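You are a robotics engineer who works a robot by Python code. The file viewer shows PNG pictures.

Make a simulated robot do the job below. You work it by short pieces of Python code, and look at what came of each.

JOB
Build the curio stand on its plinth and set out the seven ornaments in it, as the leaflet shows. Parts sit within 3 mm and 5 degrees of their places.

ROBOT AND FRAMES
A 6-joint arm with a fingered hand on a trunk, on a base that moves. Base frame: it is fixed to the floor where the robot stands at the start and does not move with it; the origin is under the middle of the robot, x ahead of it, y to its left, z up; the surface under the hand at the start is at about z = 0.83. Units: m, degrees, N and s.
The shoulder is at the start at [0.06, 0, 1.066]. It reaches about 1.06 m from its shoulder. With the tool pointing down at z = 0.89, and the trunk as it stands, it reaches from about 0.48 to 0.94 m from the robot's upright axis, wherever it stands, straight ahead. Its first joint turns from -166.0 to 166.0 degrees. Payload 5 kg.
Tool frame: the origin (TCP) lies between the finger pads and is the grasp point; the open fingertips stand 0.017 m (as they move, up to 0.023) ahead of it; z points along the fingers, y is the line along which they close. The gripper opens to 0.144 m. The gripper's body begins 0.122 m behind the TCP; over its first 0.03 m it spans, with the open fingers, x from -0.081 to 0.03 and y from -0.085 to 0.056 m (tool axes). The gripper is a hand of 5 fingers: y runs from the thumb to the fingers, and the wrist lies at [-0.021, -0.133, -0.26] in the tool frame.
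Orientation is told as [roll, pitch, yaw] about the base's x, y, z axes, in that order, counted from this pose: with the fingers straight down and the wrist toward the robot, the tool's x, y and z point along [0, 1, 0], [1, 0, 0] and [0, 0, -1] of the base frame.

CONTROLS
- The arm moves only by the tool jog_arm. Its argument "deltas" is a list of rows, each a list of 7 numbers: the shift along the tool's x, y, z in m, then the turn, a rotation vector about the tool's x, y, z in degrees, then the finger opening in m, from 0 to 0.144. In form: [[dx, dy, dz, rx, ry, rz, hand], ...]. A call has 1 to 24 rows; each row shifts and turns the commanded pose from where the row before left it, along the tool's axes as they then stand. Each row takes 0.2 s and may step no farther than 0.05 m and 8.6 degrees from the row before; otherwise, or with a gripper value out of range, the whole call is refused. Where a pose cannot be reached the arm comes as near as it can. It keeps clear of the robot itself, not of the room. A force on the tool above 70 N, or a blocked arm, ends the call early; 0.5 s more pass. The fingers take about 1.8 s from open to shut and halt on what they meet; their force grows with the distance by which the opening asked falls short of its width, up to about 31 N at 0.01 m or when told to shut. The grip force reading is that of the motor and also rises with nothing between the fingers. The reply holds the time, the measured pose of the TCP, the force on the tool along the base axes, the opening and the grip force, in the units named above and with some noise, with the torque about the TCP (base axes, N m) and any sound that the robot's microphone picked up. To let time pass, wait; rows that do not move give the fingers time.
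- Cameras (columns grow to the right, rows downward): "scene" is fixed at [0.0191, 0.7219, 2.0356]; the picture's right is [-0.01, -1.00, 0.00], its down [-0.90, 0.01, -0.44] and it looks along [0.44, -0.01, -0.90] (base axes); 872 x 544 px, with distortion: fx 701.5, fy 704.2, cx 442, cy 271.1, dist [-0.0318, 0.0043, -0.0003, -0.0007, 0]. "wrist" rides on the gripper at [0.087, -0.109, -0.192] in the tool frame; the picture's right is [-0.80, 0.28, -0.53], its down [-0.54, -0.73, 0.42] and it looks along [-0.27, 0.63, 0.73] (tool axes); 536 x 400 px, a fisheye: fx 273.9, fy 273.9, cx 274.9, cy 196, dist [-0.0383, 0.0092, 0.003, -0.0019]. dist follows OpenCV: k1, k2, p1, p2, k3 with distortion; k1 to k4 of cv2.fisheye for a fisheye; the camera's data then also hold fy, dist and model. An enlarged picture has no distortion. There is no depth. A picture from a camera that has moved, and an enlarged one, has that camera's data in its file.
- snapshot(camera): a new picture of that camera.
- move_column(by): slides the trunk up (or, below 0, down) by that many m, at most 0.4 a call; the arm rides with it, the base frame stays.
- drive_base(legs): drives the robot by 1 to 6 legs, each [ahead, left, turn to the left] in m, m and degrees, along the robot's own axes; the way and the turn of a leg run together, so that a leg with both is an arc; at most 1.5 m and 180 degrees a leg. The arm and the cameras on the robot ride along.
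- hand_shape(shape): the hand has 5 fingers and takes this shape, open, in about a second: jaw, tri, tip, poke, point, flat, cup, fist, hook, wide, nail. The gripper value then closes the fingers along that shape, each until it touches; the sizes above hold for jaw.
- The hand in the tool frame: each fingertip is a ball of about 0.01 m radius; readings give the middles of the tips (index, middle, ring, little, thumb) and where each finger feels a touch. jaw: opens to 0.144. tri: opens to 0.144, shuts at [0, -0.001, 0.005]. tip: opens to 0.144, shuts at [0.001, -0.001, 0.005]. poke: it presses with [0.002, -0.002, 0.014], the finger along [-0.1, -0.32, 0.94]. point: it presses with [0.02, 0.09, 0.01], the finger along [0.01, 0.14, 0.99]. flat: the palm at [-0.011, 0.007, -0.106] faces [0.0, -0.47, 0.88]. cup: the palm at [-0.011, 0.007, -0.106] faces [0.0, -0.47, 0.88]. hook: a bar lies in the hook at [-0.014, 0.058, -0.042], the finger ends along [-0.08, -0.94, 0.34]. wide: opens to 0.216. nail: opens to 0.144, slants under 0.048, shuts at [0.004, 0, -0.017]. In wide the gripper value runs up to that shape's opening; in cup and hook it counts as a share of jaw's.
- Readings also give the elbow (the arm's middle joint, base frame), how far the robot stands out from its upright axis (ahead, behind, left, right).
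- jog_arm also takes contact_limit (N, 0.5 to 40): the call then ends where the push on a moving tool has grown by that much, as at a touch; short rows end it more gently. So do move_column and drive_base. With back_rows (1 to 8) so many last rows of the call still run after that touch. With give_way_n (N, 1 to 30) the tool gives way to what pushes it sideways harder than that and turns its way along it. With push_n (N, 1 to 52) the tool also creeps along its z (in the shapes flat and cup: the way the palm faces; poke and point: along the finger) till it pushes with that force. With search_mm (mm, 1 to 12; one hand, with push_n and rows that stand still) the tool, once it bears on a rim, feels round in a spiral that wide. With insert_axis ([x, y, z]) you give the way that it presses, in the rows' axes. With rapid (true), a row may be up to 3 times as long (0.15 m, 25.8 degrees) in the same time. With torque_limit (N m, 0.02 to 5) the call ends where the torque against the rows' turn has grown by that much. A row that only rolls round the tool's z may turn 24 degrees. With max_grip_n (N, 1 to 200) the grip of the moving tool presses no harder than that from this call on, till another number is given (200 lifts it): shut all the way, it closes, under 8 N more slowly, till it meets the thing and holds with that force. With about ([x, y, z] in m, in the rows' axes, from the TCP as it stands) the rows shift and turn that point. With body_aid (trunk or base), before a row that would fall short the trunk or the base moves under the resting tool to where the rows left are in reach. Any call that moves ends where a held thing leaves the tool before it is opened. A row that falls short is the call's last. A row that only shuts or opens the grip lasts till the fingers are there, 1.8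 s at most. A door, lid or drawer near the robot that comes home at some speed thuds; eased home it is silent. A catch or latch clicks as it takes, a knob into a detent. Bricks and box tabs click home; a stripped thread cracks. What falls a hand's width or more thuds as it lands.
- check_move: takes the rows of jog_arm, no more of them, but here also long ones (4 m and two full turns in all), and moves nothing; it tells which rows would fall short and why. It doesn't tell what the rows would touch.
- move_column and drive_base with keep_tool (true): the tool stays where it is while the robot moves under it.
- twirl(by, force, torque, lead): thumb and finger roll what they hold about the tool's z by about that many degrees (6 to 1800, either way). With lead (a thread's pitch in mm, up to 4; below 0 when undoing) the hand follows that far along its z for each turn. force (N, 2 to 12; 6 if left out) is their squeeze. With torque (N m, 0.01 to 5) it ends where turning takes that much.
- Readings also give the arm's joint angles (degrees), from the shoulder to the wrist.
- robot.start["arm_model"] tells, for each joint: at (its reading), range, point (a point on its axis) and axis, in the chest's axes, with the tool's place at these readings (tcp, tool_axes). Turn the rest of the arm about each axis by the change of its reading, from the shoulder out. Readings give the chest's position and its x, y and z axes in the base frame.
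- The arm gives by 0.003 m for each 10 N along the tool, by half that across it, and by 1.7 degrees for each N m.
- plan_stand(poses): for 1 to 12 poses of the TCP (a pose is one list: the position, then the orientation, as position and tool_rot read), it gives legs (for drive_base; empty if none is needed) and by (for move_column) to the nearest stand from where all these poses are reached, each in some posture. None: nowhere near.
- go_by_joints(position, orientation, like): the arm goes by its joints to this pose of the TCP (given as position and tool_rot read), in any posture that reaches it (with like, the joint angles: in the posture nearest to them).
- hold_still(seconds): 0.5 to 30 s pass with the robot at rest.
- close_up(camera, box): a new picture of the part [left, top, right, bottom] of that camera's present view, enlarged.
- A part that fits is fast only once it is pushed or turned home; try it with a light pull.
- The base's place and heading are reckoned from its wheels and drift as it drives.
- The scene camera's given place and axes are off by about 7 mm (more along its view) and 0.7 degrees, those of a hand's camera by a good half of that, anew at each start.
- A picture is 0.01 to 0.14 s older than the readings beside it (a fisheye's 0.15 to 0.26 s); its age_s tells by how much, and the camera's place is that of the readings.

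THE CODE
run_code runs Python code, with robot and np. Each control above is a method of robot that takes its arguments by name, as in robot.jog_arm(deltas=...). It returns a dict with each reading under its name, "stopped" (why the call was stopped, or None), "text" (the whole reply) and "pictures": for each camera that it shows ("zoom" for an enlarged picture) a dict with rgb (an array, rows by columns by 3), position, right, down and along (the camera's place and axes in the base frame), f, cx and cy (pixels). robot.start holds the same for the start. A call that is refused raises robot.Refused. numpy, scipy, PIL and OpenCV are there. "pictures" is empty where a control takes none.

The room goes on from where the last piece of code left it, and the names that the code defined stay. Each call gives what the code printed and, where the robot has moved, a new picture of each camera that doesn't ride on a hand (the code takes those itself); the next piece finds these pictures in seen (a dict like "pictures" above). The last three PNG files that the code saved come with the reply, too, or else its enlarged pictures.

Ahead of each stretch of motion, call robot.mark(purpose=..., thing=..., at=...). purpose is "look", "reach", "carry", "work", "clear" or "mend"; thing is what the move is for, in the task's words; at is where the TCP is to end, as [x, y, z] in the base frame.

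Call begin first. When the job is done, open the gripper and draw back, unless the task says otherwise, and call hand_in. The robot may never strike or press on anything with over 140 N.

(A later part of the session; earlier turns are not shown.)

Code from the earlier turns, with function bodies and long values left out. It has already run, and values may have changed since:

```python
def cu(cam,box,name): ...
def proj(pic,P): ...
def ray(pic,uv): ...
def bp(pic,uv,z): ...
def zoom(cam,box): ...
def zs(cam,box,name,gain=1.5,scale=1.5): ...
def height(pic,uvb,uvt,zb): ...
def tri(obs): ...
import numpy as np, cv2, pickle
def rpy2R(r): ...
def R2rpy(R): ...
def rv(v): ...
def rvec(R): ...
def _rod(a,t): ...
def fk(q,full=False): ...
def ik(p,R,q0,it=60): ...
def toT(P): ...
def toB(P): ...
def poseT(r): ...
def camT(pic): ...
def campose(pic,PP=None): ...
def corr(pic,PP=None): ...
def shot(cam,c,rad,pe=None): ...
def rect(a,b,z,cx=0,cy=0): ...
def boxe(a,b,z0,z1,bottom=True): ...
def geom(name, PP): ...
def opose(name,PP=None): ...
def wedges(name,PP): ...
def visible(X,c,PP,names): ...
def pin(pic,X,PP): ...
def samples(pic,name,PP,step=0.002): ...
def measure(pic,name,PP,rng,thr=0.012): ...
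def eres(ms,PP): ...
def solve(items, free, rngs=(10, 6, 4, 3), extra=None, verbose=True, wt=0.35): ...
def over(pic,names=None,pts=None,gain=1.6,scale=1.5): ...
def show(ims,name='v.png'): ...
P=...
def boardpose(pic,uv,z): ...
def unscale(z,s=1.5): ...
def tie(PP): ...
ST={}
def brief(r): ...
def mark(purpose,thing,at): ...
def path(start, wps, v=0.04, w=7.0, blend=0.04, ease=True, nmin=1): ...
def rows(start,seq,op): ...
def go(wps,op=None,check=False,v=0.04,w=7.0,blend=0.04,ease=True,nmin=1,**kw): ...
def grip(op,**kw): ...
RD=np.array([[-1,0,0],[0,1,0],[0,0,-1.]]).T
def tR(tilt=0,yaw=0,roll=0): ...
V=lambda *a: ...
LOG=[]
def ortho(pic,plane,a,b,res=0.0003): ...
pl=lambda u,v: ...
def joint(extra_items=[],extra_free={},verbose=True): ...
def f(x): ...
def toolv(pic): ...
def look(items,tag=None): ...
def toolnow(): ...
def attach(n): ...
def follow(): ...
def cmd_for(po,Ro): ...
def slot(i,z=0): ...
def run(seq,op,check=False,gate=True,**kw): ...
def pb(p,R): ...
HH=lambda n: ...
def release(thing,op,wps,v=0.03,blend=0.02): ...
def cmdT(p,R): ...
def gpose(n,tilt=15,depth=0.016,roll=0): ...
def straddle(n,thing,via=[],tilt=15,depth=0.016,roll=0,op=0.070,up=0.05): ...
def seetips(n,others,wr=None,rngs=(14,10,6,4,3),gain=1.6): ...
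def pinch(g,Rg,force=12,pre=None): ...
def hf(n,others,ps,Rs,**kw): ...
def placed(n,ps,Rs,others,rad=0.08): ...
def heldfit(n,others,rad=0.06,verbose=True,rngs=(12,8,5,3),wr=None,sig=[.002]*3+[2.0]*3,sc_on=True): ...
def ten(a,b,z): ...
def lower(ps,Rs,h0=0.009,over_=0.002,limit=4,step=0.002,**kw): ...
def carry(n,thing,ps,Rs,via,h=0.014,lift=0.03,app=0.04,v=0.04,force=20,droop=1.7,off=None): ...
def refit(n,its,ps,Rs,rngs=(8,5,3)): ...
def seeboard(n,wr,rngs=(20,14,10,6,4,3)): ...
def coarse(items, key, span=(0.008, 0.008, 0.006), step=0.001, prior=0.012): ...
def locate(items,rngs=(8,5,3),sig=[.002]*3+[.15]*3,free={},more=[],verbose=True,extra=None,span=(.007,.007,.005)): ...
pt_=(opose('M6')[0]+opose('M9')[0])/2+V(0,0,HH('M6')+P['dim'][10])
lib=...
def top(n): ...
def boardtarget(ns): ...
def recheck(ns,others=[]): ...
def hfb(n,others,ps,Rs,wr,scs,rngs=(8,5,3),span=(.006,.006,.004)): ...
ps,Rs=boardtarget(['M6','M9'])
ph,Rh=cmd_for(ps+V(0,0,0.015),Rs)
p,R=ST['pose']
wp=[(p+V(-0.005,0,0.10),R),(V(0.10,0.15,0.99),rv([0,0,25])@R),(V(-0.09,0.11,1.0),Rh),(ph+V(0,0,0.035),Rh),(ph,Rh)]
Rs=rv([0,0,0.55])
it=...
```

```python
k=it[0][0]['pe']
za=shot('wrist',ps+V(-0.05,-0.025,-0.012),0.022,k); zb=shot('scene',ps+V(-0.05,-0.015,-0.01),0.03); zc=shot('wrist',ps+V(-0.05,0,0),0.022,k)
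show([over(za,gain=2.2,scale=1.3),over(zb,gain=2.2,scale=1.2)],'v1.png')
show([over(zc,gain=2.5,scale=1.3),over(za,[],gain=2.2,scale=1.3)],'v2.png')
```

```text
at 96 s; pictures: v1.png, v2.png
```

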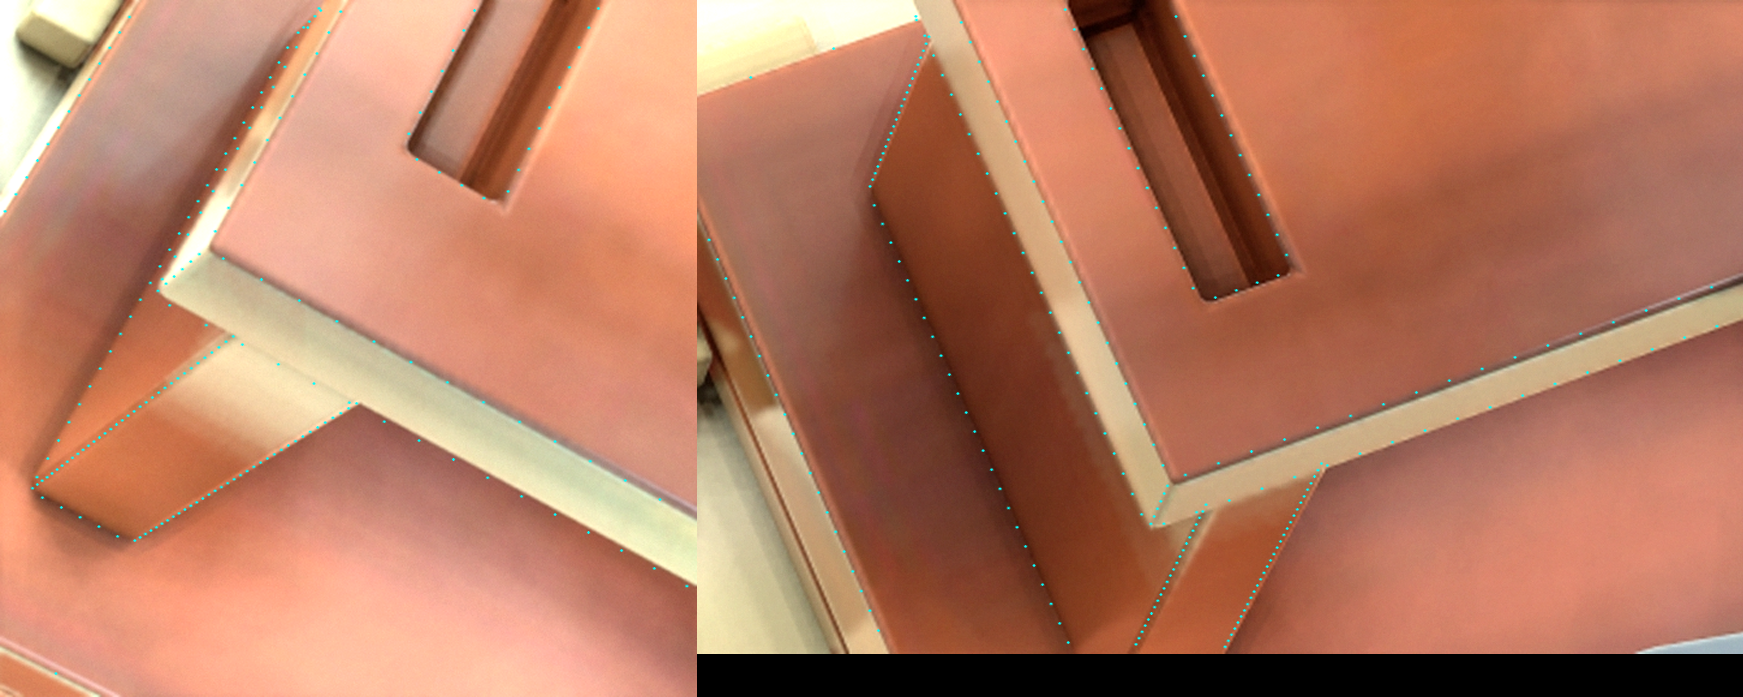

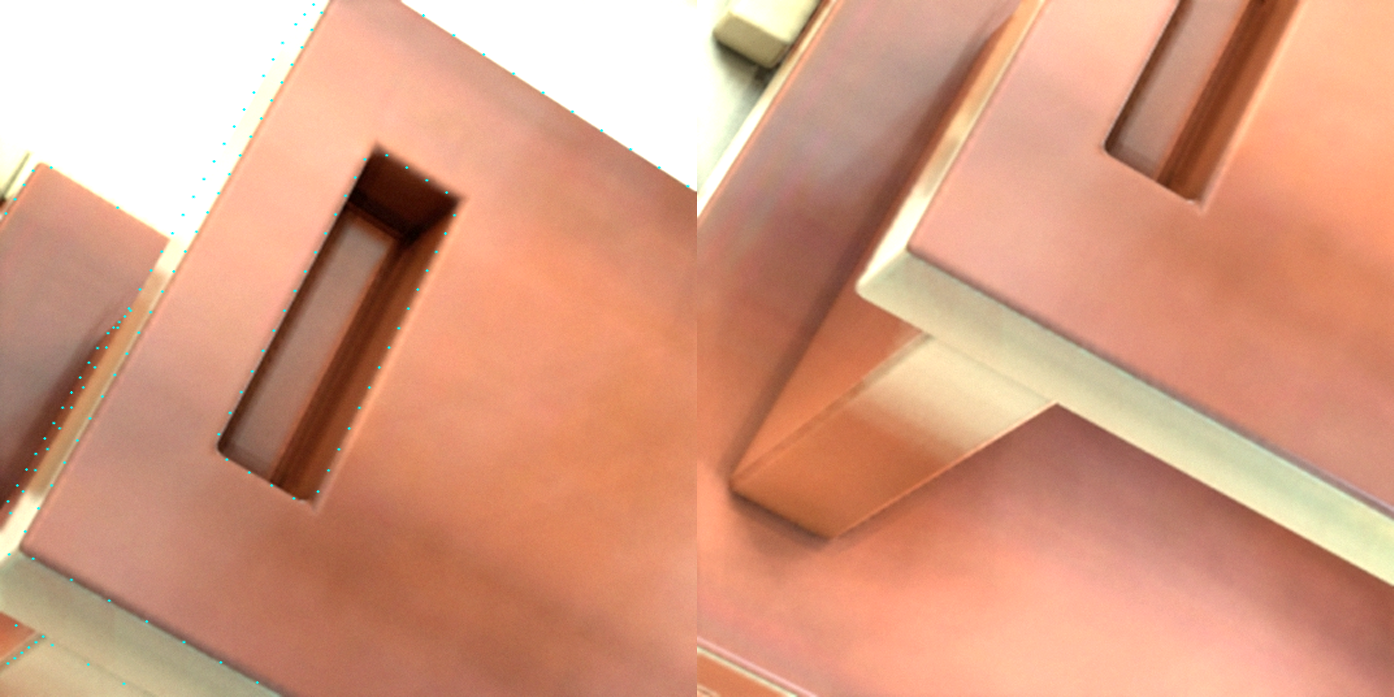

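```python
p,R=ST['pose']
r=release('short board',0.075,[(p+V(0,0.0,0.025),R),(p+V(-0.02,0.05,0.06),rv([4,0,0])@R)])
P['bS']=np.r_[ps,0,0,0.5]
mark('reach','short upright',P['S3'][:3]+V(0,0,0.017))
r=robot.hand_shape(shape='tip'); ST['r']=r; ST['op']=0.144
sc=[(shot('scene',ps+V(-0.02,0,-0.02),0.07),['bS','M6'])]
it=locate([(ps+V(-0.02,0,0),0.07,['bS','M6']),(ps+V(-0.05,0,-0.07),0.05,['M6','plinth']),(V(-0.17,0.16,0.85),0.05,['bM'])],free={'bS':(None,[.002]*3+[2]*3)},more=sc)
print((P['bS'][:3]-ps))
show([over(it[0][0],gain=1.5,scale=1.3),over(sc[0][0],gain=1.5,scale=1.15)],'v1.png')
```

```text
t=98.3 stop: None | p [-0.1224  0.0547  1.0106] F [-0.3 -0.2 -0.2] open 0.0744 grip 0.0 tips [0.0127, 0.047, 0.0056] [0.0004, -0.0492, 0.0036] q [-1.6, -5.8, 0.0, 103.5, -14.6, 48.7, -10.5]
coarse pe24 [-0.001 -0.001 -0.001]
pe24 [ 0.0023  0.0016  0.0007 -0.2323  0.0343 -0.0157] +- [0.0005 0.0003 0.0004 0.0663 0.0843 0.0406]
bS [-0.1003  0.0005  0.9464 -0.6277 -0.0418  0.4713] +- [0.0002 0.0002 0.0006 0.4674 0.2769 0.1021]
fit: [('bS', 193, 301, 0.37), ('M6', 105, 106, 0.43), ('M6', 106, 106, 0.71), ('plinth', 49, 50, 0.14), ('bM', 124, 149, 0.61), ('bS', 222, 301, 0.61), ('M6', 120, 120, 0.38)]
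tool seen [-0.12    0.0527  1.008 ] seen-cmd [ 0.0043 -0.0017  0.0001] [-0.0862  0.0689  0.018 ] read-cmd [0.0018 0.0005 0.0031]
[0.     0.     0.0017]
at 101 s; pictures: scene, v1.png
```

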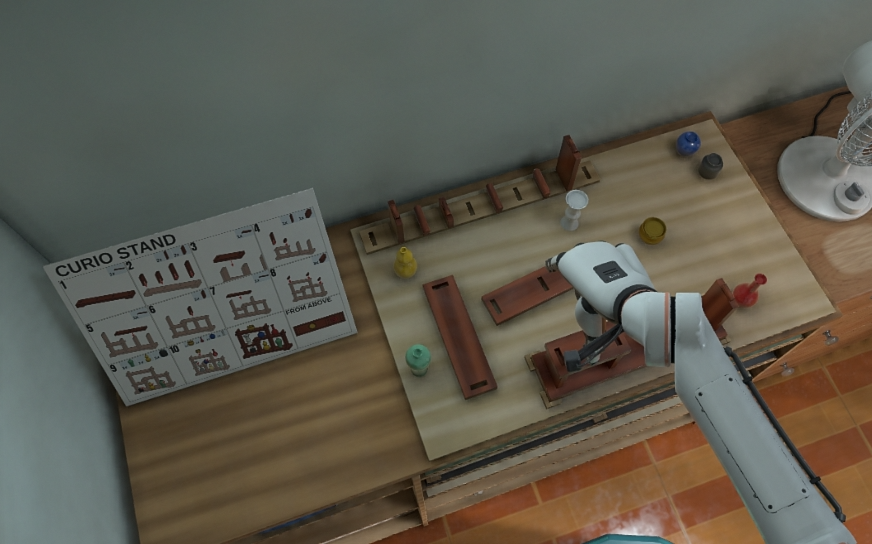

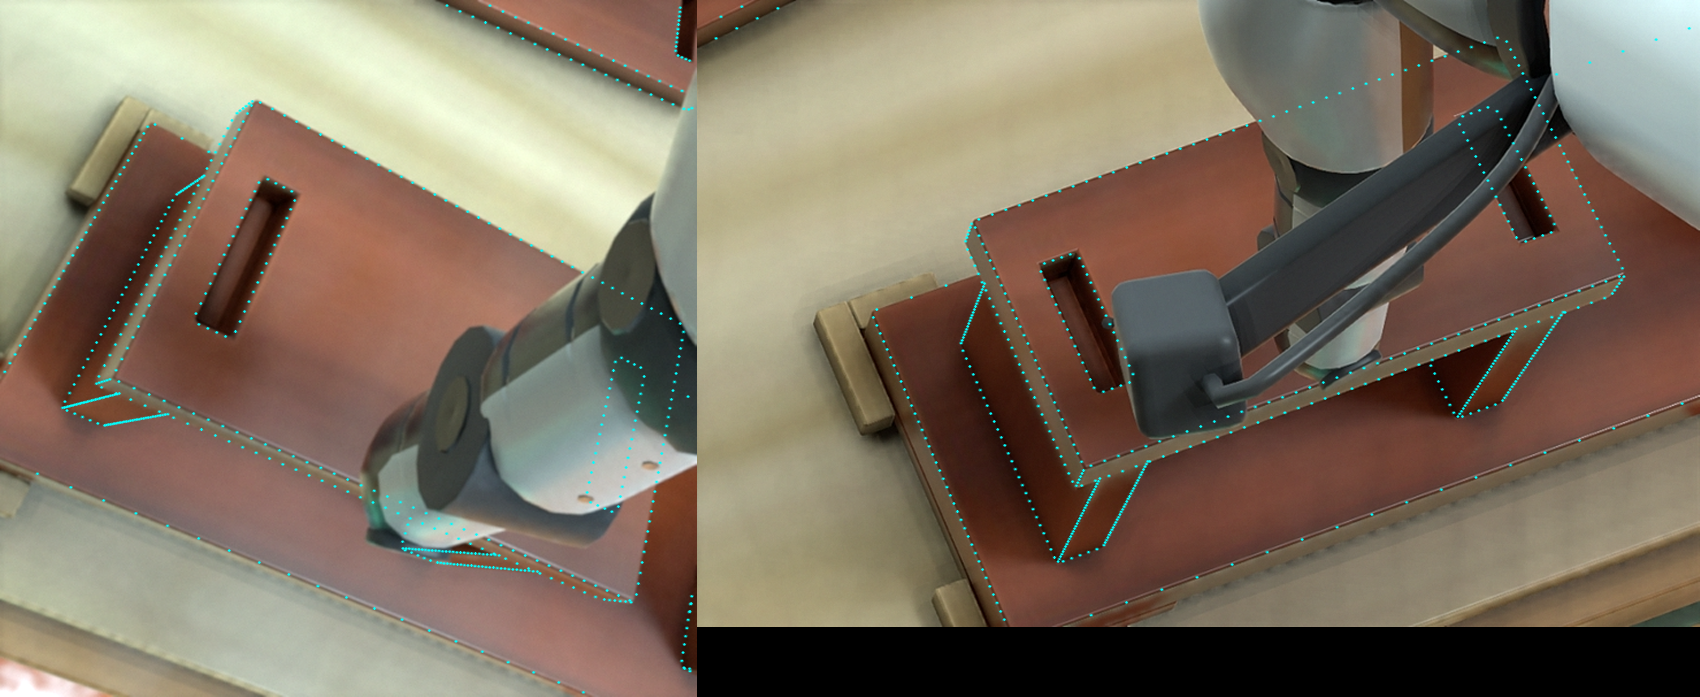

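```python
def stack(PP): return np.array([(PP['bS'][2]-(0.9310+PP['dim'][10]))/1e-4])
k=it[0][0]['pe']
solve(it+sc,{k:(None,[.002]*3+[.15]*3),'bS':(None,[.002]*3+[.2,.2,1]),'dim':(None,[0,0,0,.0003,.0003,0,0,0,0,0,.0005,.0005,.0005])},rngs=(5,3),extra=stack)
ST['off']=V(0.0035,0.001,0.0)
g,Rg=gpose('S3',tilt=10,depth=0.0065); mark('reach','short upright',g); g,Rg=cmdT(g+V(0,-0.001,0),Rg)
r=go([(V(-0.20,0.30,0.965),Rg),(g+V(0,-0.003,0.05),Rg),(g+V(0,-0.001,0.028),Rg)],0.065,blend=0.03); print(toT(r['chest position'])[1]+r['stands out'][0])
it=seetips('S3',[],wr=[(P['S3'][:3]+V(0,0,0.015),0.045,['S3']),(P['M1'][:3]+V(0.0,0,0.03),0.06,['M1'])],rngs=(8,5,3))
```

```text
pe24 [ 0.0024  0.0015  0.0005 -0.2221  0.0465  0.0139] +- [0.0004 0.0003 0.0004 0.0665 0.0781 0.0392]
bS [-0.0999  0.0009  0.9448 -0.6489 -0.0556  0.5022] +- [0.0001 0.0001 0.0003 0.1865 0.1622 0.0908]
dim [0.1005 0.3454 0.0839 0.009  0.0312 0.0556 0.0114 0.1103 0.0701 0.0265 0.0138 0.0141 0.0599] +- [0.     0.     0.     0.0001 0.0002 0.     0.     0.     0.     0.     0.0003 0.0001 0.0001]
fit: [('bS', 192, 301, 0.26), ('M6', 105, 106, 0.42), ('M6', 106, 106, 0.77), ('plinth', 49, 50, 0.09), ('bM', 123, 149, 0.44), ('bS', 223, 301, 0.39), ('M6', 119, 119, 0.37)]
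t=104.0 stop: None | p [-0.2201  0.3621  0.8971] F [-0.8  0.1  0.9] open 0.0629 grip 0.1 tips [0.0, 0.0423, 0.0056] [0.0001, -0.0445, 0.004] q [-8.7, 48.3, 0.0, 46.9, -21.0, 44.3, 1.1]
0.4272396268400773
coarse pe25 [ 0.001 -0.004  0.004]
pe25 [ 0.0022  0.003   0.0007 -0.3461 -0.0297 -0.1238] +- [0.0005 0.0005 0.0005 0.1351 0.116  0.1137]
fit: [('S3', 56, 118, 1.05), ('M1', 139, 203, 0.44)]
tool seen [-0.2173  0.3622  0.8949] seen-cmd [ 0.0042 -0.0013  0.0012] [-0.0831 -0.0391  0.028 ] read-cmd [ 0.0014 -0.0014  0.0034]
tips [[ 0.0007  0.038   0.051 ]
 [ 0.0006 -0.0478  0.0375]]
at 104 s; pictures: scene, v1.png
```

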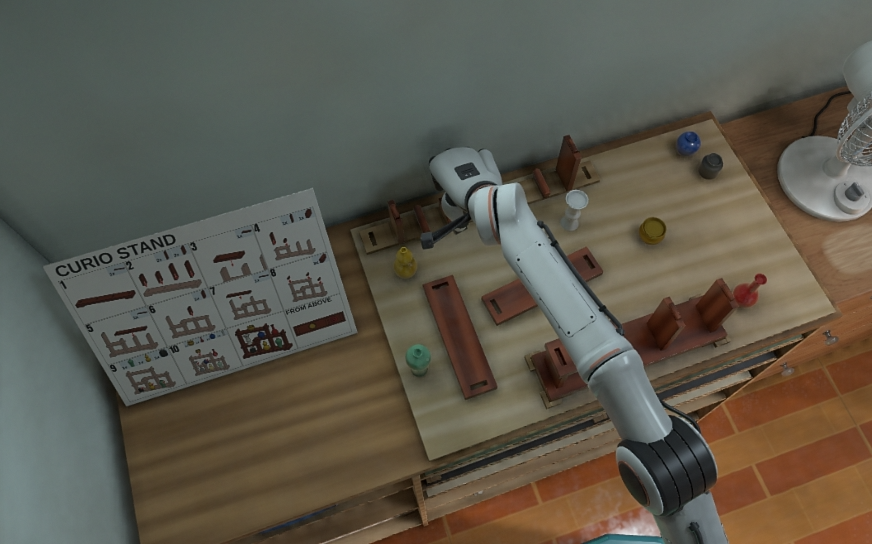

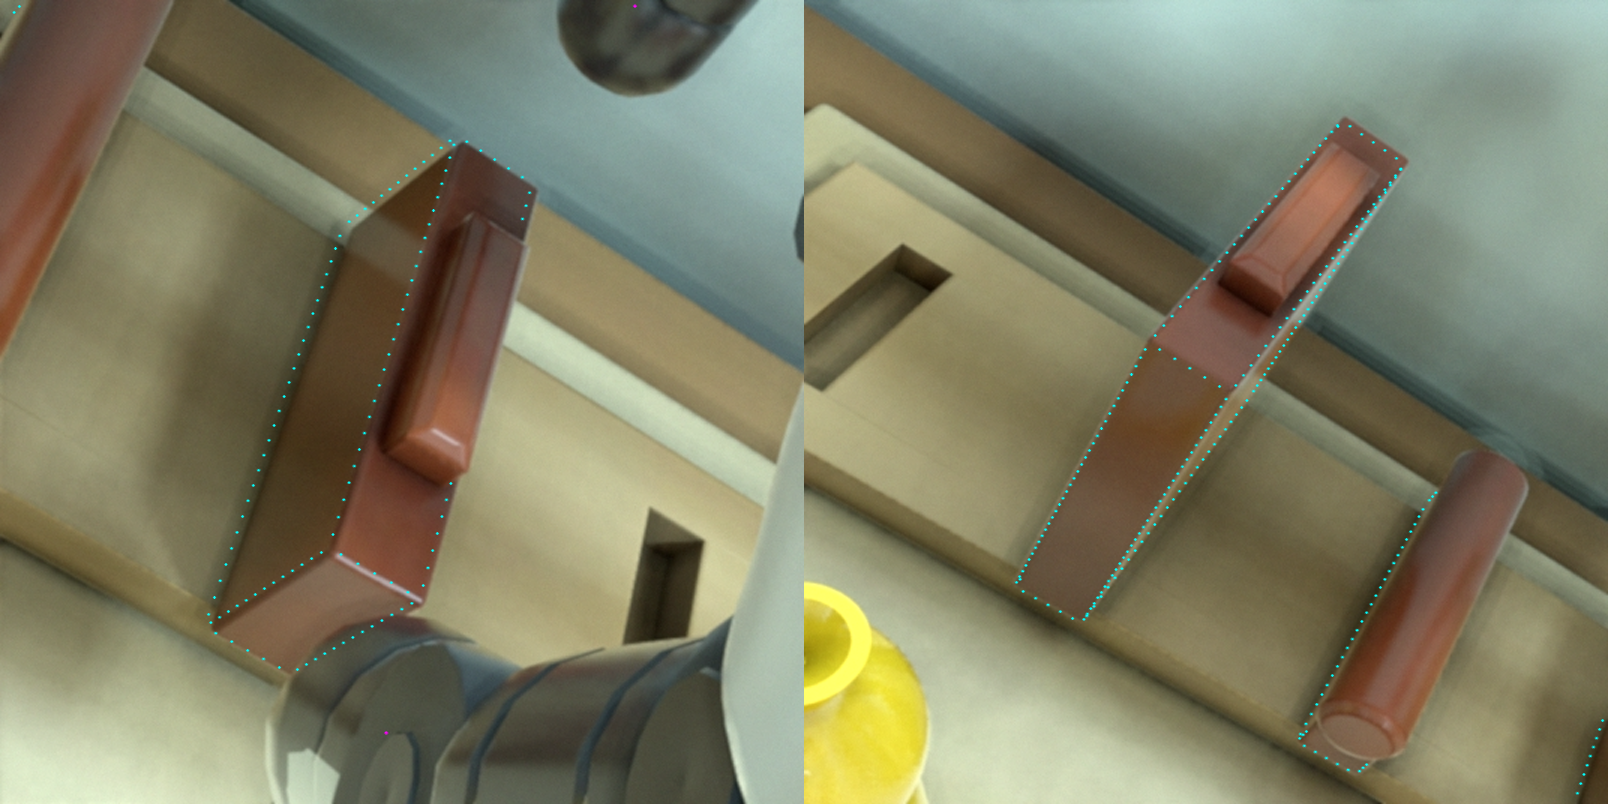

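```python
k=it[0][0]['pe']; P[k][:3]+=V(-0.0007,0,0)
solve(it,{k:(None,[.002]*3+[.15]*3),'S3':(None,[.0006,.0006,0,0,0,.6])},rngs=(12,8,5,3))
p,R=toolv(it[0][0]); ST['off']=p-ST['pose'][0]; print(ST['off'])
g,Rg=gpose('S3',tilt=10,depth=0.0065); gc,_=cmdT(g,Rg); p,R=ST['pose']
seq=path((p,R),[(gc+V(0,0,0.018),R),(gc,R)],v=0.008,blend=0.004,ease=False)
r=run(seq,0.065)
it=seetips('S3',[],wr=[(P['S3'][:3]+V(0,0,0.015),0.045,['S3']),(P['M1'][:3]+V(0.0,0,0.03),0.06,['M1'])],rngs=(8,5,3))
```

```text
pe25 [ 0.0021  0.0037 -0.001  -0.3384 -0.0792 -0.0471] +- [0.0005 0.0007 0.0007 0.1361 0.1084 0.1123]
S3 [-0.2177  0.3668  0.8457  0.      0.      0.4354] +- [0.0003 0.0004 0.     0.     0.     0.2733]
fit: [('S3', 79, 118, 1.1), ('M1', 138, 203, 0.3)]
[ 0.0041 -0.0004 -0.0004]
t=105.8 stop: None | p [-0.2204  0.3654  0.8684] F [-0.4  0.1  0.2] open 0.0629 grip 0.1 tips [0.0, 0.0423, 0.0056] [0.0001, -0.0445, 0.004] q [-8.7, 49.5, 0.0, 48.8, -20.7, 40.7, 3.0]
coarse pe26 [-0.001  0.002 -0.001]
pe26 [-0.0001  0.0051  0.0008 -0.4333 -0.131  -0.1566] +- [0.0004 0.0005 0.0004 0.1345 0.0935 0.1055]
fit: [('S3', 74, 118, 1.25), ('M1', 154, 203, 0.16)]
tool seen [-0.2184  0.3677  0.8651] seen-cmd [ 0.0034  0.001  -0.0009] [-0.0717 -0.0831  0.074 ] read-cmd [ 0.0013 -0.0014  0.0023]
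tips [[-0.0008  0.0436  0.0212]
 [-0.0006 -0.0422  0.0077]]
at 106 s; pictures: scene, v1.png
```

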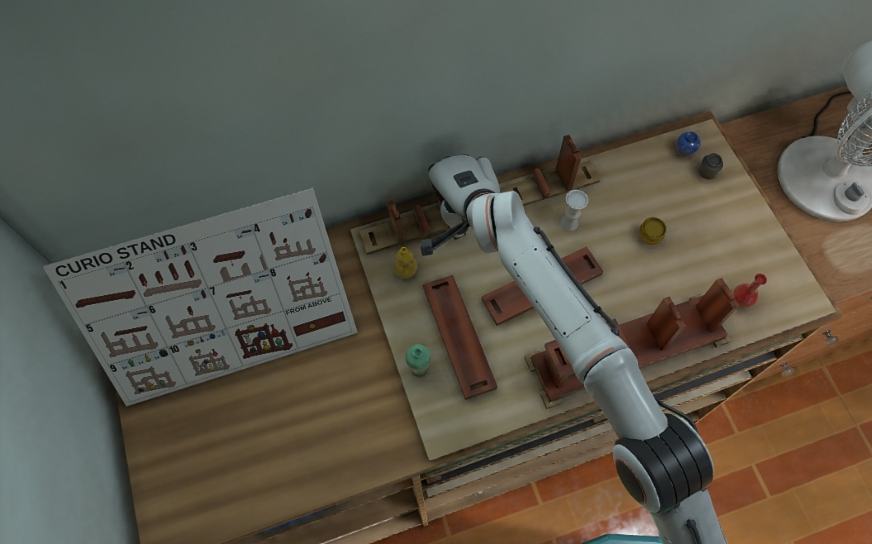

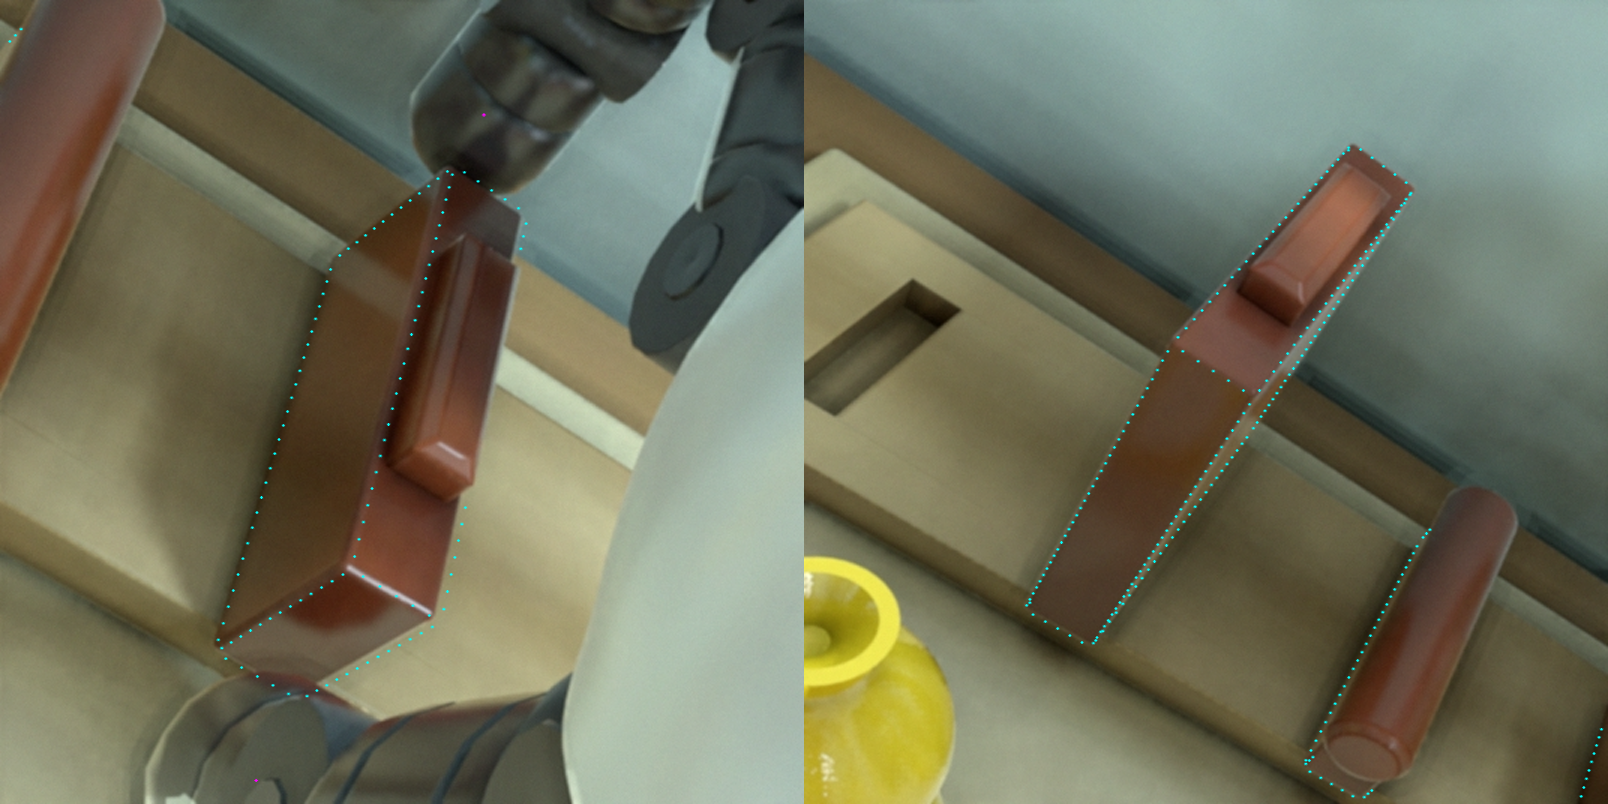

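```python
k=it[0][0]['pe']; prev=LOG[-2]['it']
solve(it+prev,{k:(None,[.002]*3+[.15]*3),prev[0][0]['pe']:(None,[.002]*3+[.15]*3),'S3':(None,[.0006,.0006,0,0,0,.6]),'dim':(None,[0,0,0,0,0,.0003,.0004,0,0,.0007,0,0,0])},rngs=(10,8,5,3))
p,R=toolv(it[0][0]); ST['off']=p-ST['pose'][0]; print(ST['off'])
show([over(a) for a,_ in it],'v2.png')
# the board's slots
sb=[(shot('scene',P['bS'][:3],0.075),['bS'])]
```

```text
pe26 [-0.0001  0.0049  0.001  -0.4387 -0.165  -0.1299] +- [0.0004 0.0007 0.0007 0.1358 0.0944 0.1089]
pe25 [ 0.0022  0.0038 -0.0011 -0.3358 -0.083   0.0083] +- [0.0004 0.0007 0.0008 0.1365 0.1012 0.1074]
S3 [-0.2178  0.3666  0.8457  0.      0.      0.4516] +- [0.0003 0.0003 0.     0.     0.     0.2175]
dim [0.1005 0.3454 0.0839 0.009  0.0312 0.0555 0.0115 0.1103 0.0701 0.0265 0.0138 0.0141 0.0599] +- [0.     0.     0.     0.     0.     0.0002 0.0001 0.     0.     0.0003 0.     0.     0.    ]
fit: [('S3', 73, 118, 1.02), ('M1', 156, 203, 0.2), ('S3', 80, 118, 1.39), ('M1', 138, 203, 0.22)]
[ 0.0034  0.0008 -0.0007]
at 106 s; pictures: v2.png
```

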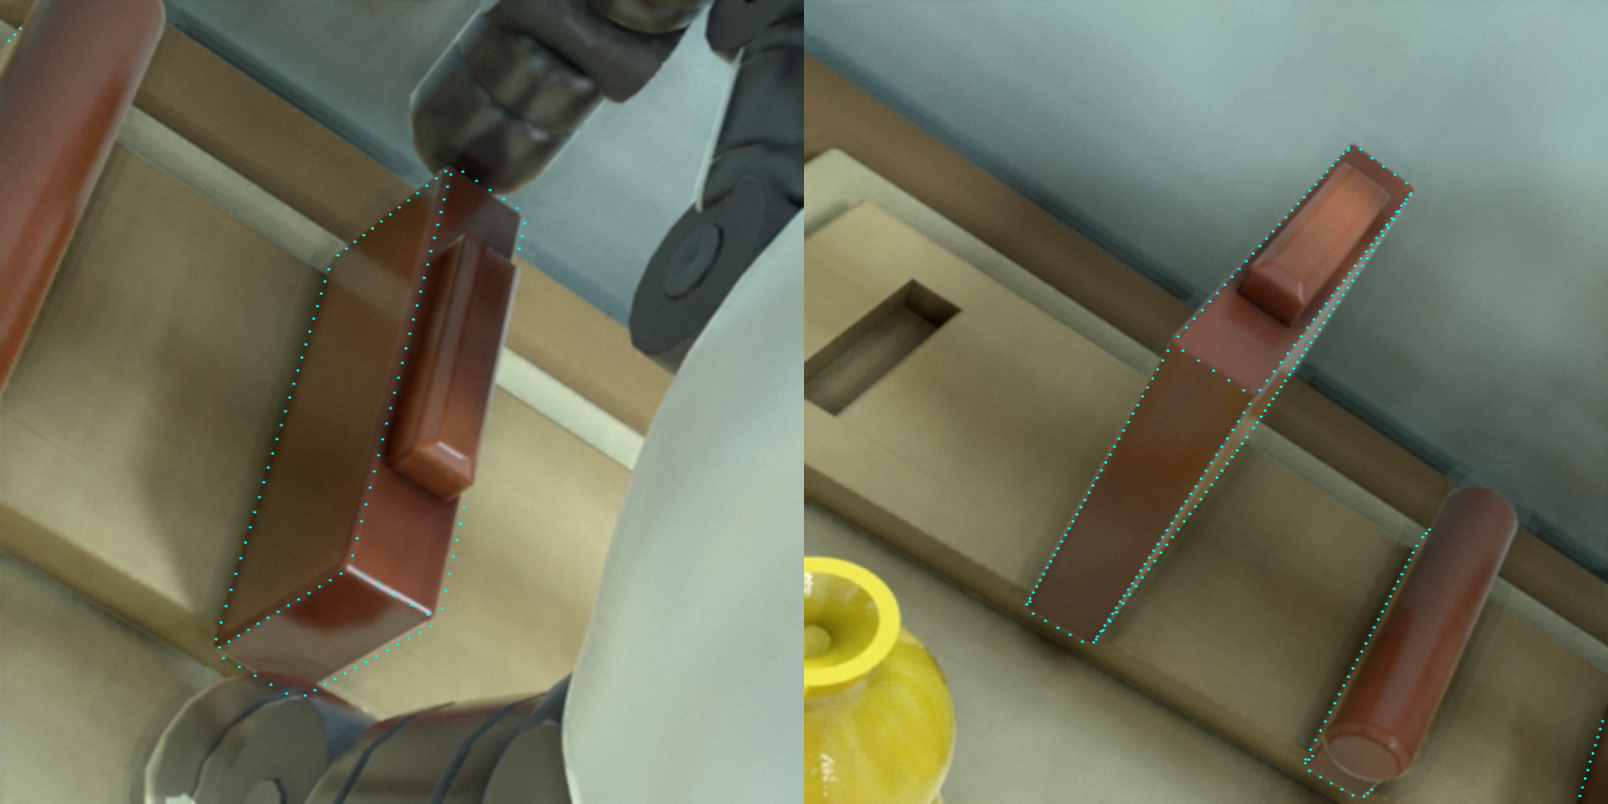

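```python
P['bS'][3:5]=0; solve(sb,{'bS':(None,[.001,.001,0,0,0,.5])},rngs=(5,3))
lib=r'''
def bslot(n,f):
    p,R=opose(n); return p+R@V(f*P['dim'][0],0,0),R
'''
open('lib4.py','a').write(lib); exec(lib)
r=pinch(*gpose('S3',tilt=10,depth=0.0058),force=14,pre=0.06)
assert 0.046<r['opening']<0.058
ps,Rs=bslot('bS',0.5)
r=carry('S3','short upright',ps,Rs,[(-0.19,0.28,0.95),(-0.07,0.11,1.01)],lift=0.04,off=(0.0045,-0.001,0.0),h=0.016,app=0.025,force=18)
it,sc=hf('S3',['bS'],ps,Rs,rngs=(8,5,3))
```

```text
bS [-0.0998  0.0009  0.9448  0.      0.      0.5455] +- [0.0001 0.0002 0.     0.     0.     0.1853]
fit: [('bS', 156, 301, 0.41)]
correction [ 0.0005 -0.0013  0.0011]
t=107.2 stop: None | p [-0.2186  0.3646  0.8697] F [-0.5  0.4  0.2] open 0.0525 grip 14.4 tips [-0.0003, 0.0366, 0.0051] [-0.0002, -0.0361, 0.0043] q [-8.7, 49.2, 0.0, 49.2, -20.8, 40.6, 3.2]
   > touch: [[-0.0001, 0.0293, 0.0043], -, -, -, [-0.0004, -0.0284, 0.0045]]
t=111.9 stop: None | p [-0.052   0.0021  0.9842] F [ 0.5 -0.2  0.4] open 0.0517 grip 17.8 tips [-0.0003, 0.0366, 0.0051] [-0.0002, -0.0361, 0.0043] q [10.2, -16.2, 0.0, 118.9, 4.2, 38.6, -29.9]
   > touch: [[0.0001, 0.029, 0.0046], -, -, -, [-0.0001, -0.0274, 0.0047]]
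coarse pe27 [ 0.001 -0.002  0.001]
coarse S3 [ 0.001  0.001 -0.003]
pe27 [ 0.0031 -0.0006 -0.0001 -0.2207 -0.0735 -0.0005] +- [0.0006 0.0005 0.0005 0.1284 0.122  0.1004]
S3 [-0.048  -0.0001  0.9603 -0.0306 -0.7082 -0.0078] +- [0.0003 0.0004 0.0006 0.4791 0.3387 0.2671]
fit: [('S3', 79, 118, 0.93), ('bS', 59, 72, 0.63), ('bS', 181, 198, 0.56), ('S3', 97, 120, 0.49), ('bS', 133, 148, 0.31)]
tool seen [-0.0483 -0.0005  0.9818] seen-cmd [ 0.0057 -0.0025  0.0002] [-0.0734 -0.1076  0.1184] read-cmd [0.002  0.0001 0.0026]
OFFSET [ 0.0016 -0.0015  0.0154] [-0.034  -0.7081 -0.5533] rel [-0.0003 -0.0027  0.0213]
at 112 s; pictures: scene, v1.png
```

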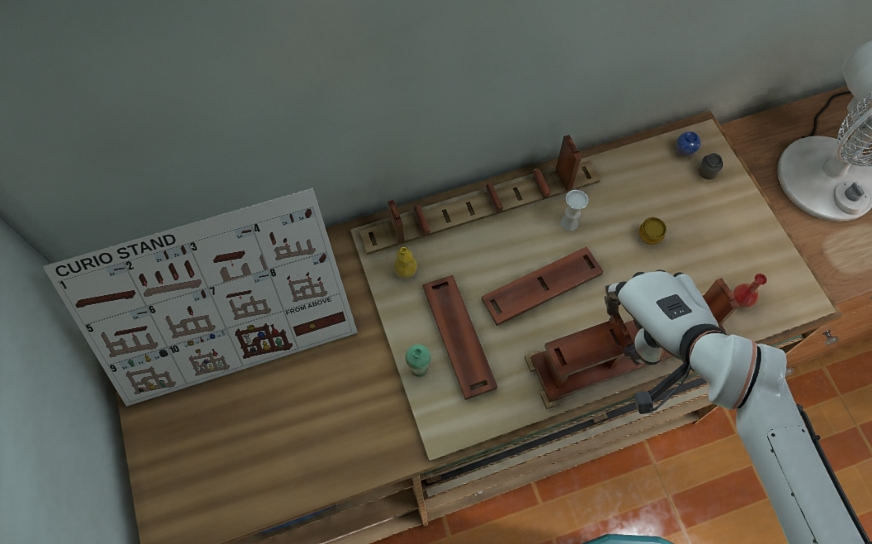

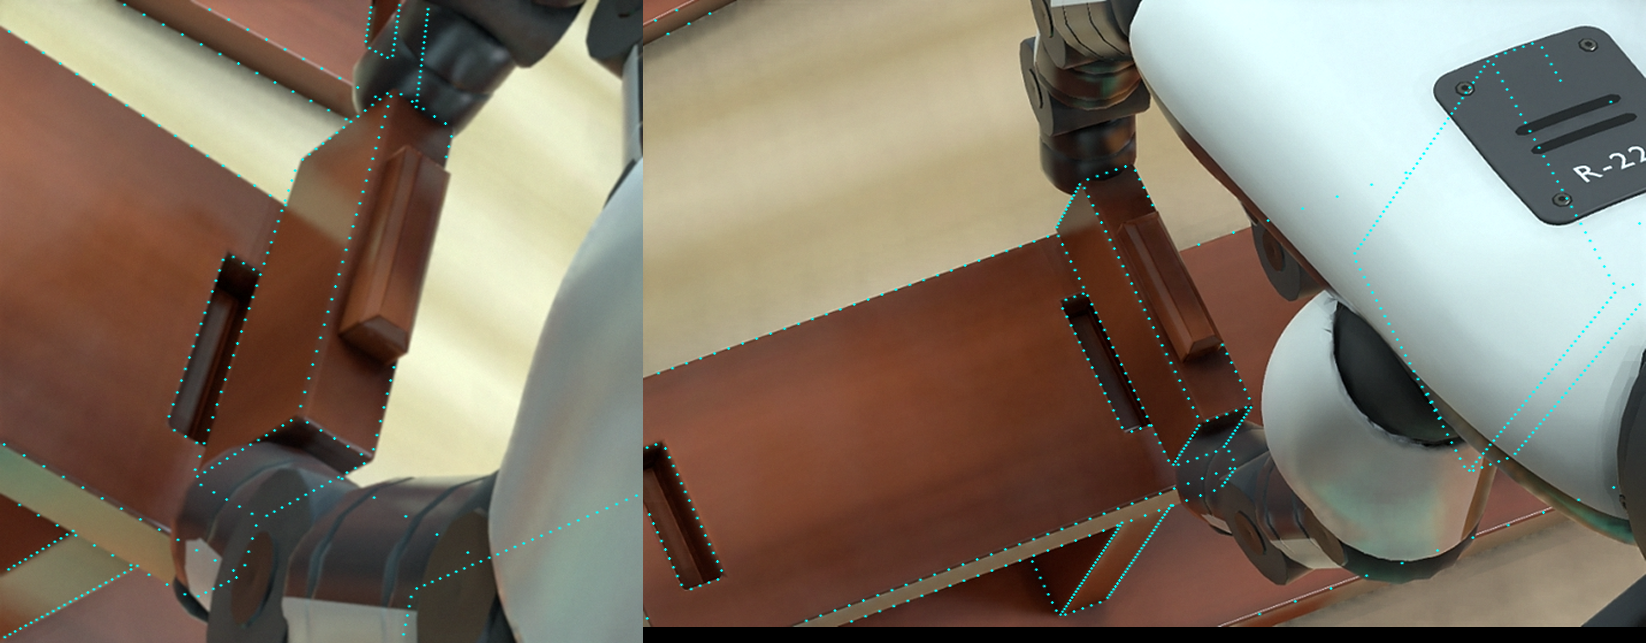

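```python
r=lower(ps,Rs)
it,sc=hf('S3',['bS'],ps,Rs,rngs=(8,5,3))
```

```text
t=113.9 stop: stopped in row 7: the force on the tool changed by as much as was asked; the commanded pose now lies on the row's line, as far along as the tool got | p [-0.0533  0.0039  0.9718] F [ 0.2 -0.9  0.7] open 0.0517 grip 18.2 tips [-0.0003, 0.0366, 0.0051] [-0.0002, -0.0361, 0.0043] q [10.6, -15.5, 0.0, 119.9, 7.5, 37.0, -32.1]
   > touch: [[0.0002, 0.0292, 0.0034], -, -, -, [0.0002, -0.0274, 0.006]]
   > stopped in row 7: the force on the tool changed by as much as was asked; the commanded pose now lies on the row's line, as far along as the tool got
coarse pe28 [-0.001  0.     0.002]
coarse S3 [ 0.001  0.001 -0.001]
pe28 [ 0.0029  0.0004  0.0007 -0.2515 -0.0146  0.1444] +- [0.0006 0.0005 0.0005 0.1278 0.1262 0.0988]
S3 [-0.0497  0.0027  0.9492  0.2401 -0.8276  0.6136] +- [0.0002 0.0004 0.0006 0.463  0.3072 0.2456]
fit: [('S3', 84, 118, 0.5), ('bS', 50, 69, 0.63), ('bS', 166, 177, 0.5), ('S3', 100, 119, 0.35), ('bS', 138, 156, 0.74)]
tool seen [-0.0502  0.002   0.9709] seen-cmd [ 0.0051 -0.0023  0.0017] [-0.0042 -0.0659  0.1162] read-cmd [ 0.0021 -0.0004  0.0026]
OFFSET [-0.0001  0.0013  0.0043] [ 0.2362 -0.8287  0.0681] rel [-0.0008 -0.0025  0.0216]
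at 114 s; pictures: scene, v1.png
```

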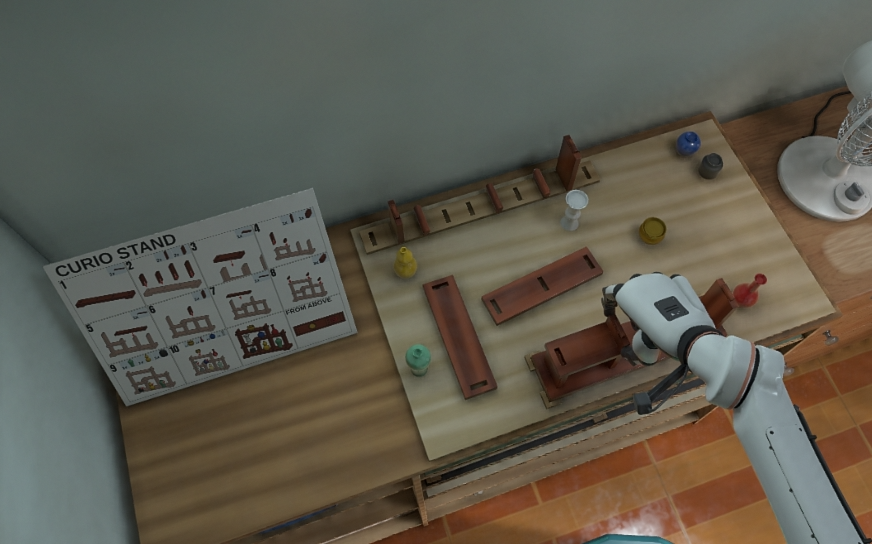

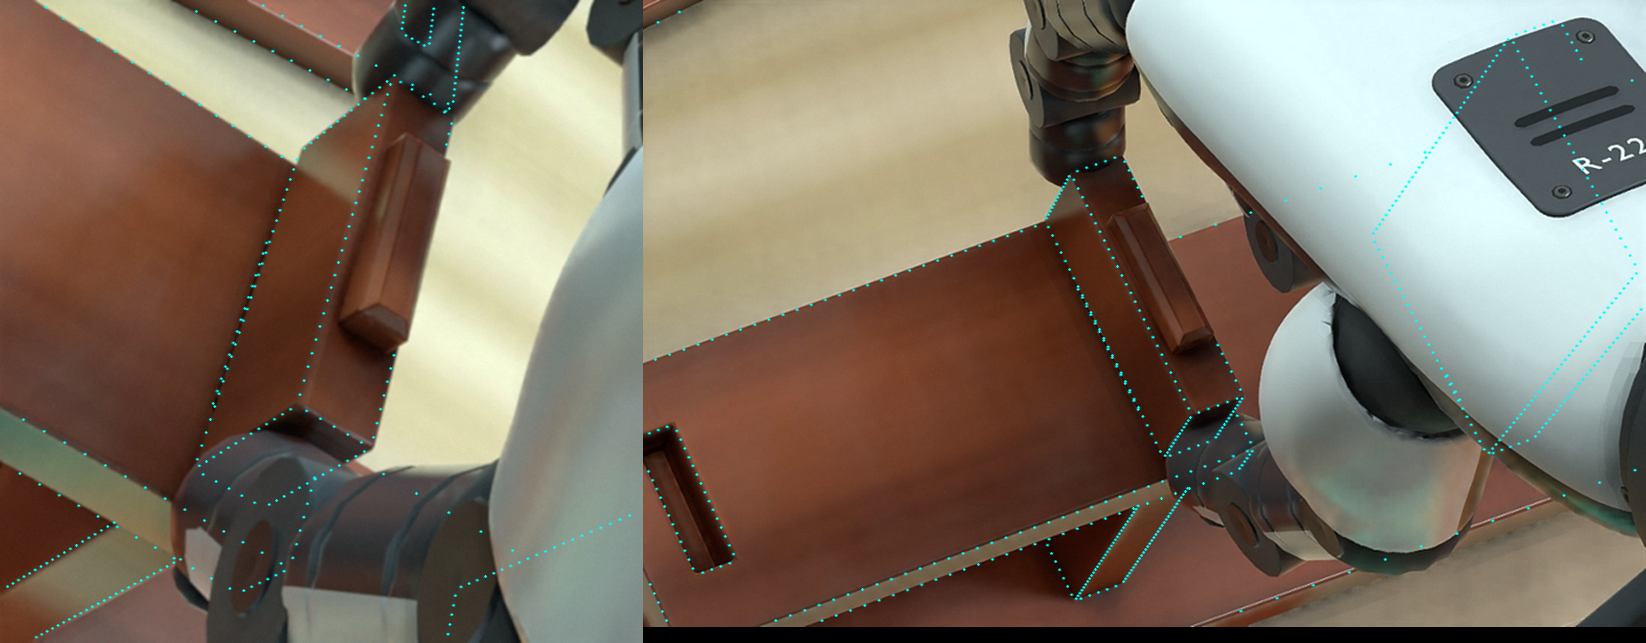

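```python
def shiftto(ps,Rs,h):
    p1,R1=cmd_for(ps+V(0,0,h),Rs); p,R=ST['pose']
    return run([(V(p[0],p[1],p1[2])*0.6+p1*0.4,R),(p1,R)],ST['op'])
solve([(sc[0][0],['bS'])],{'bS':(None,[.001,.001,0,0,0,.5])},rngs=(5,3))
ps,Rs=bslot('bS',0.5)
p,R=ST['pose']; po,Ro=opose('S3'); d=ps-po; print(d)
r=run([(p+V(0,0,0.002),R),(p+V(d[0],d[1],0.002),R)],0.0)
it,sc=hf('S3',['bS'],ps,Rs,rngs=(8,5,3))
```

```text
bS [-0.0999  0.0011  0.9448  0.      0.      0.6173] +- [0.0001 0.0001 0.     0.     0.     0.1529]
fit: [('bS', 137, 156, 0.31)]
[ 0.     -0.0011 -0.0043]
t=114.5 stop: None | p [-0.0533  0.0027  0.9749] F [ 0.1 -1.1  0.4] open 0.0517 grip 18.5 tips [-0.0003, 0.0366, 0.0051] [-0.0002, -0.0361, 0.0043] q [10.7, -15.7, 0.0, 119.8, 7.4, 37.2, -32.2]
   > touch: [[-0.0003, 0.0289, 0.0036], -, -, -, [0.0001, -0.0272, 0.0047]]
coarse pe29 [0.    0.001 0.   ]
coarse S3 [0. 0. 0.]
pe29 [ 0.0034  0.0018  0.0009 -0.3396 -0.1153  0.1497] +- [0.0006 0.0005 0.0005 0.1285 0.1249 0.0986]
S3 [-0.0501  0.0017  0.9523 -0.1076 -0.4936  0.1691] +- [0.0003 0.0004 0.0006 0.4844 0.3329 0.2383]
fit: [('S3', 85, 118, 0.61), ('bS', 53, 72, 0.72), ('bS', 169, 183, 0.36), ('S3', 99, 120, 0.74), ('bS', 136, 155, 0.3)]
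tool seen [-0.0498  0.0021  0.9727] seen-cmd [ 0.0055 -0.0011  0.0015] [ 0.0373 -0.0639  0.1464] read-cmd [ 0.002  -0.0006  0.0037]
OFFSET [-0.0004  0.0001  0.0074] [-0.1103 -0.493  -0.4482] rel [ 0.0001 -0.0034  0.0202]
at 115 s; pictures: scene, v1.png
```

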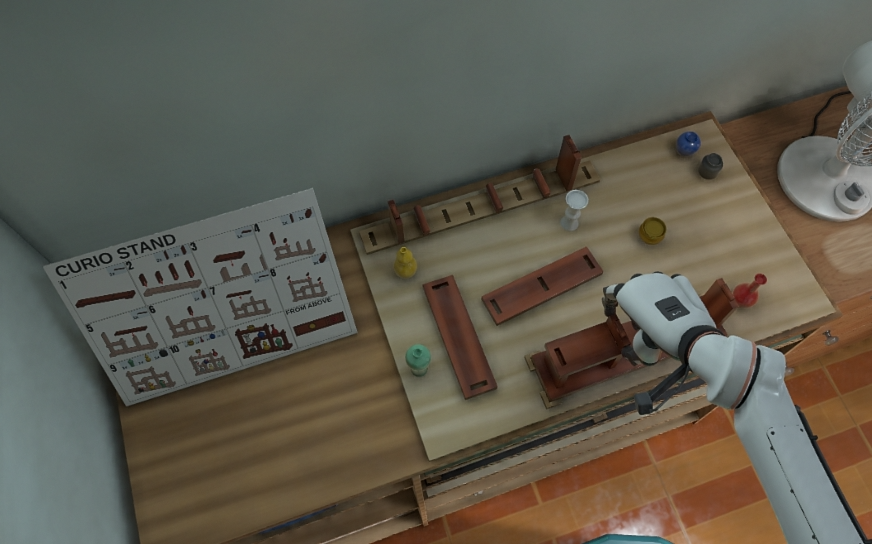

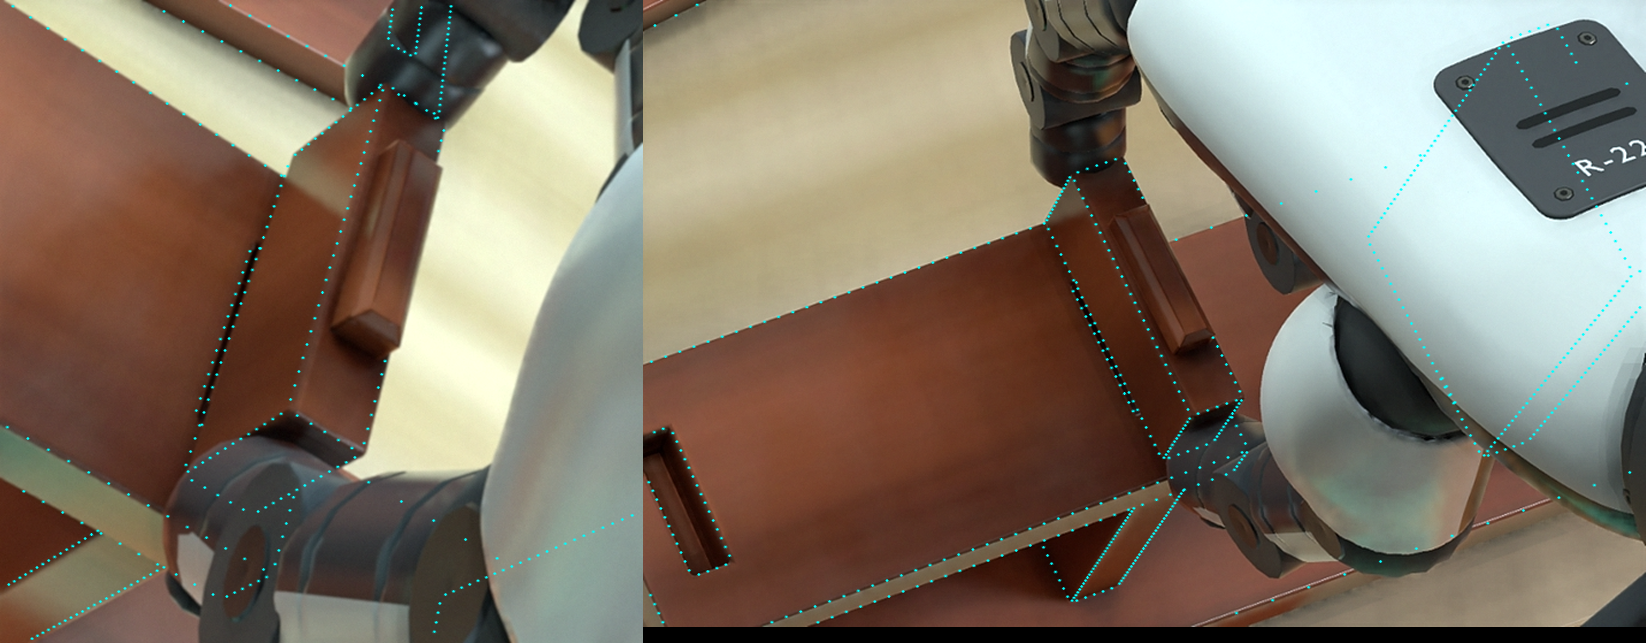

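```python
lib=r'''
def sink(n,ps,bias=(0,0),over_=0.002,limit=4.5,step=0.002):
    p,R=ST['pose']; po,Ro=opose(n); d=ps-po+V(bias[0],bias[1],-over_); N=int(np.ceil(abs(d[2])/step))
    seq=[(p+V(d[0],d[1],d[2]*(i+1)/N),R) for i in range(N)]
    return run(seq,ST['op'],contact_limit=limit)
'''
open('lib4.py','a').write(lib); exec(lib)
r=sink('S3',ps,(0,-0.0003))
it,sc=hf('S3',['bS'],ps,Rs,rngs=(8,5,3))
```

```text
t=116.3 stop: stopped in row 5: the force on the tool changed by as much as was asked; the commanded pose now lies on the row's line, as far along as the tool got | p [-0.0534  0.0017  0.967 ] F [ 0.1 -1.6  1.2] open 0.0517 grip 18.2 tips [-0.0003, 0.0366, 0.0051] [0.0002, -0.0354, 0.0047] q [10.7, -15.6, 0.0, 120.7, 8.1, 36.2, -32.4]
   > touch: [[0.0001, 0.0294, 0.0042], -, -, -, [0.0004, -0.0267, 0.005]]
   > stopped in row 5: the force on the tool changed by as much as was asked; the commanded pose now lies on the row's line, as far along as the tool got
coarse pe30 [ 0.    -0.002  0.003]
coarse S3 [ 0.001  0.002 -0.002]
pe30 [ 0.0038 -0.0006  0.0011 -0.3511 -0.1357  0.2873] +- [0.0006 0.0005 0.0004 0.1295 0.1256 0.1001]
S3 [-0.0499  0.001   0.9448 -0.2095 -0.6222  0.4042] +- [0.0002 0.0003 0.0006 0.4513 0.3157 0.2176]
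fit: [('S3', 83, 118, 0.83), ('bS', 31, 53, 0.13), ('bS', 164, 175, 0.49), ('S3', 103, 119, 0.3), ('bS', 130, 150, 0.99)]
tool seen [-0.0501  0.0006  0.9663] seen-cmd [ 0.0054 -0.0016  0.0024] [ 0.0403 -0.1344  0.2895] read-cmd [ 0.002  -0.0005  0.0031]
OFFSET [-0.0003 -0.0006 -0.    ] [-0.2129 -0.6211 -0.2131] rel [-0.0003 -0.0028  0.0214]
at 116 s; pictures: scene, v1.png
```

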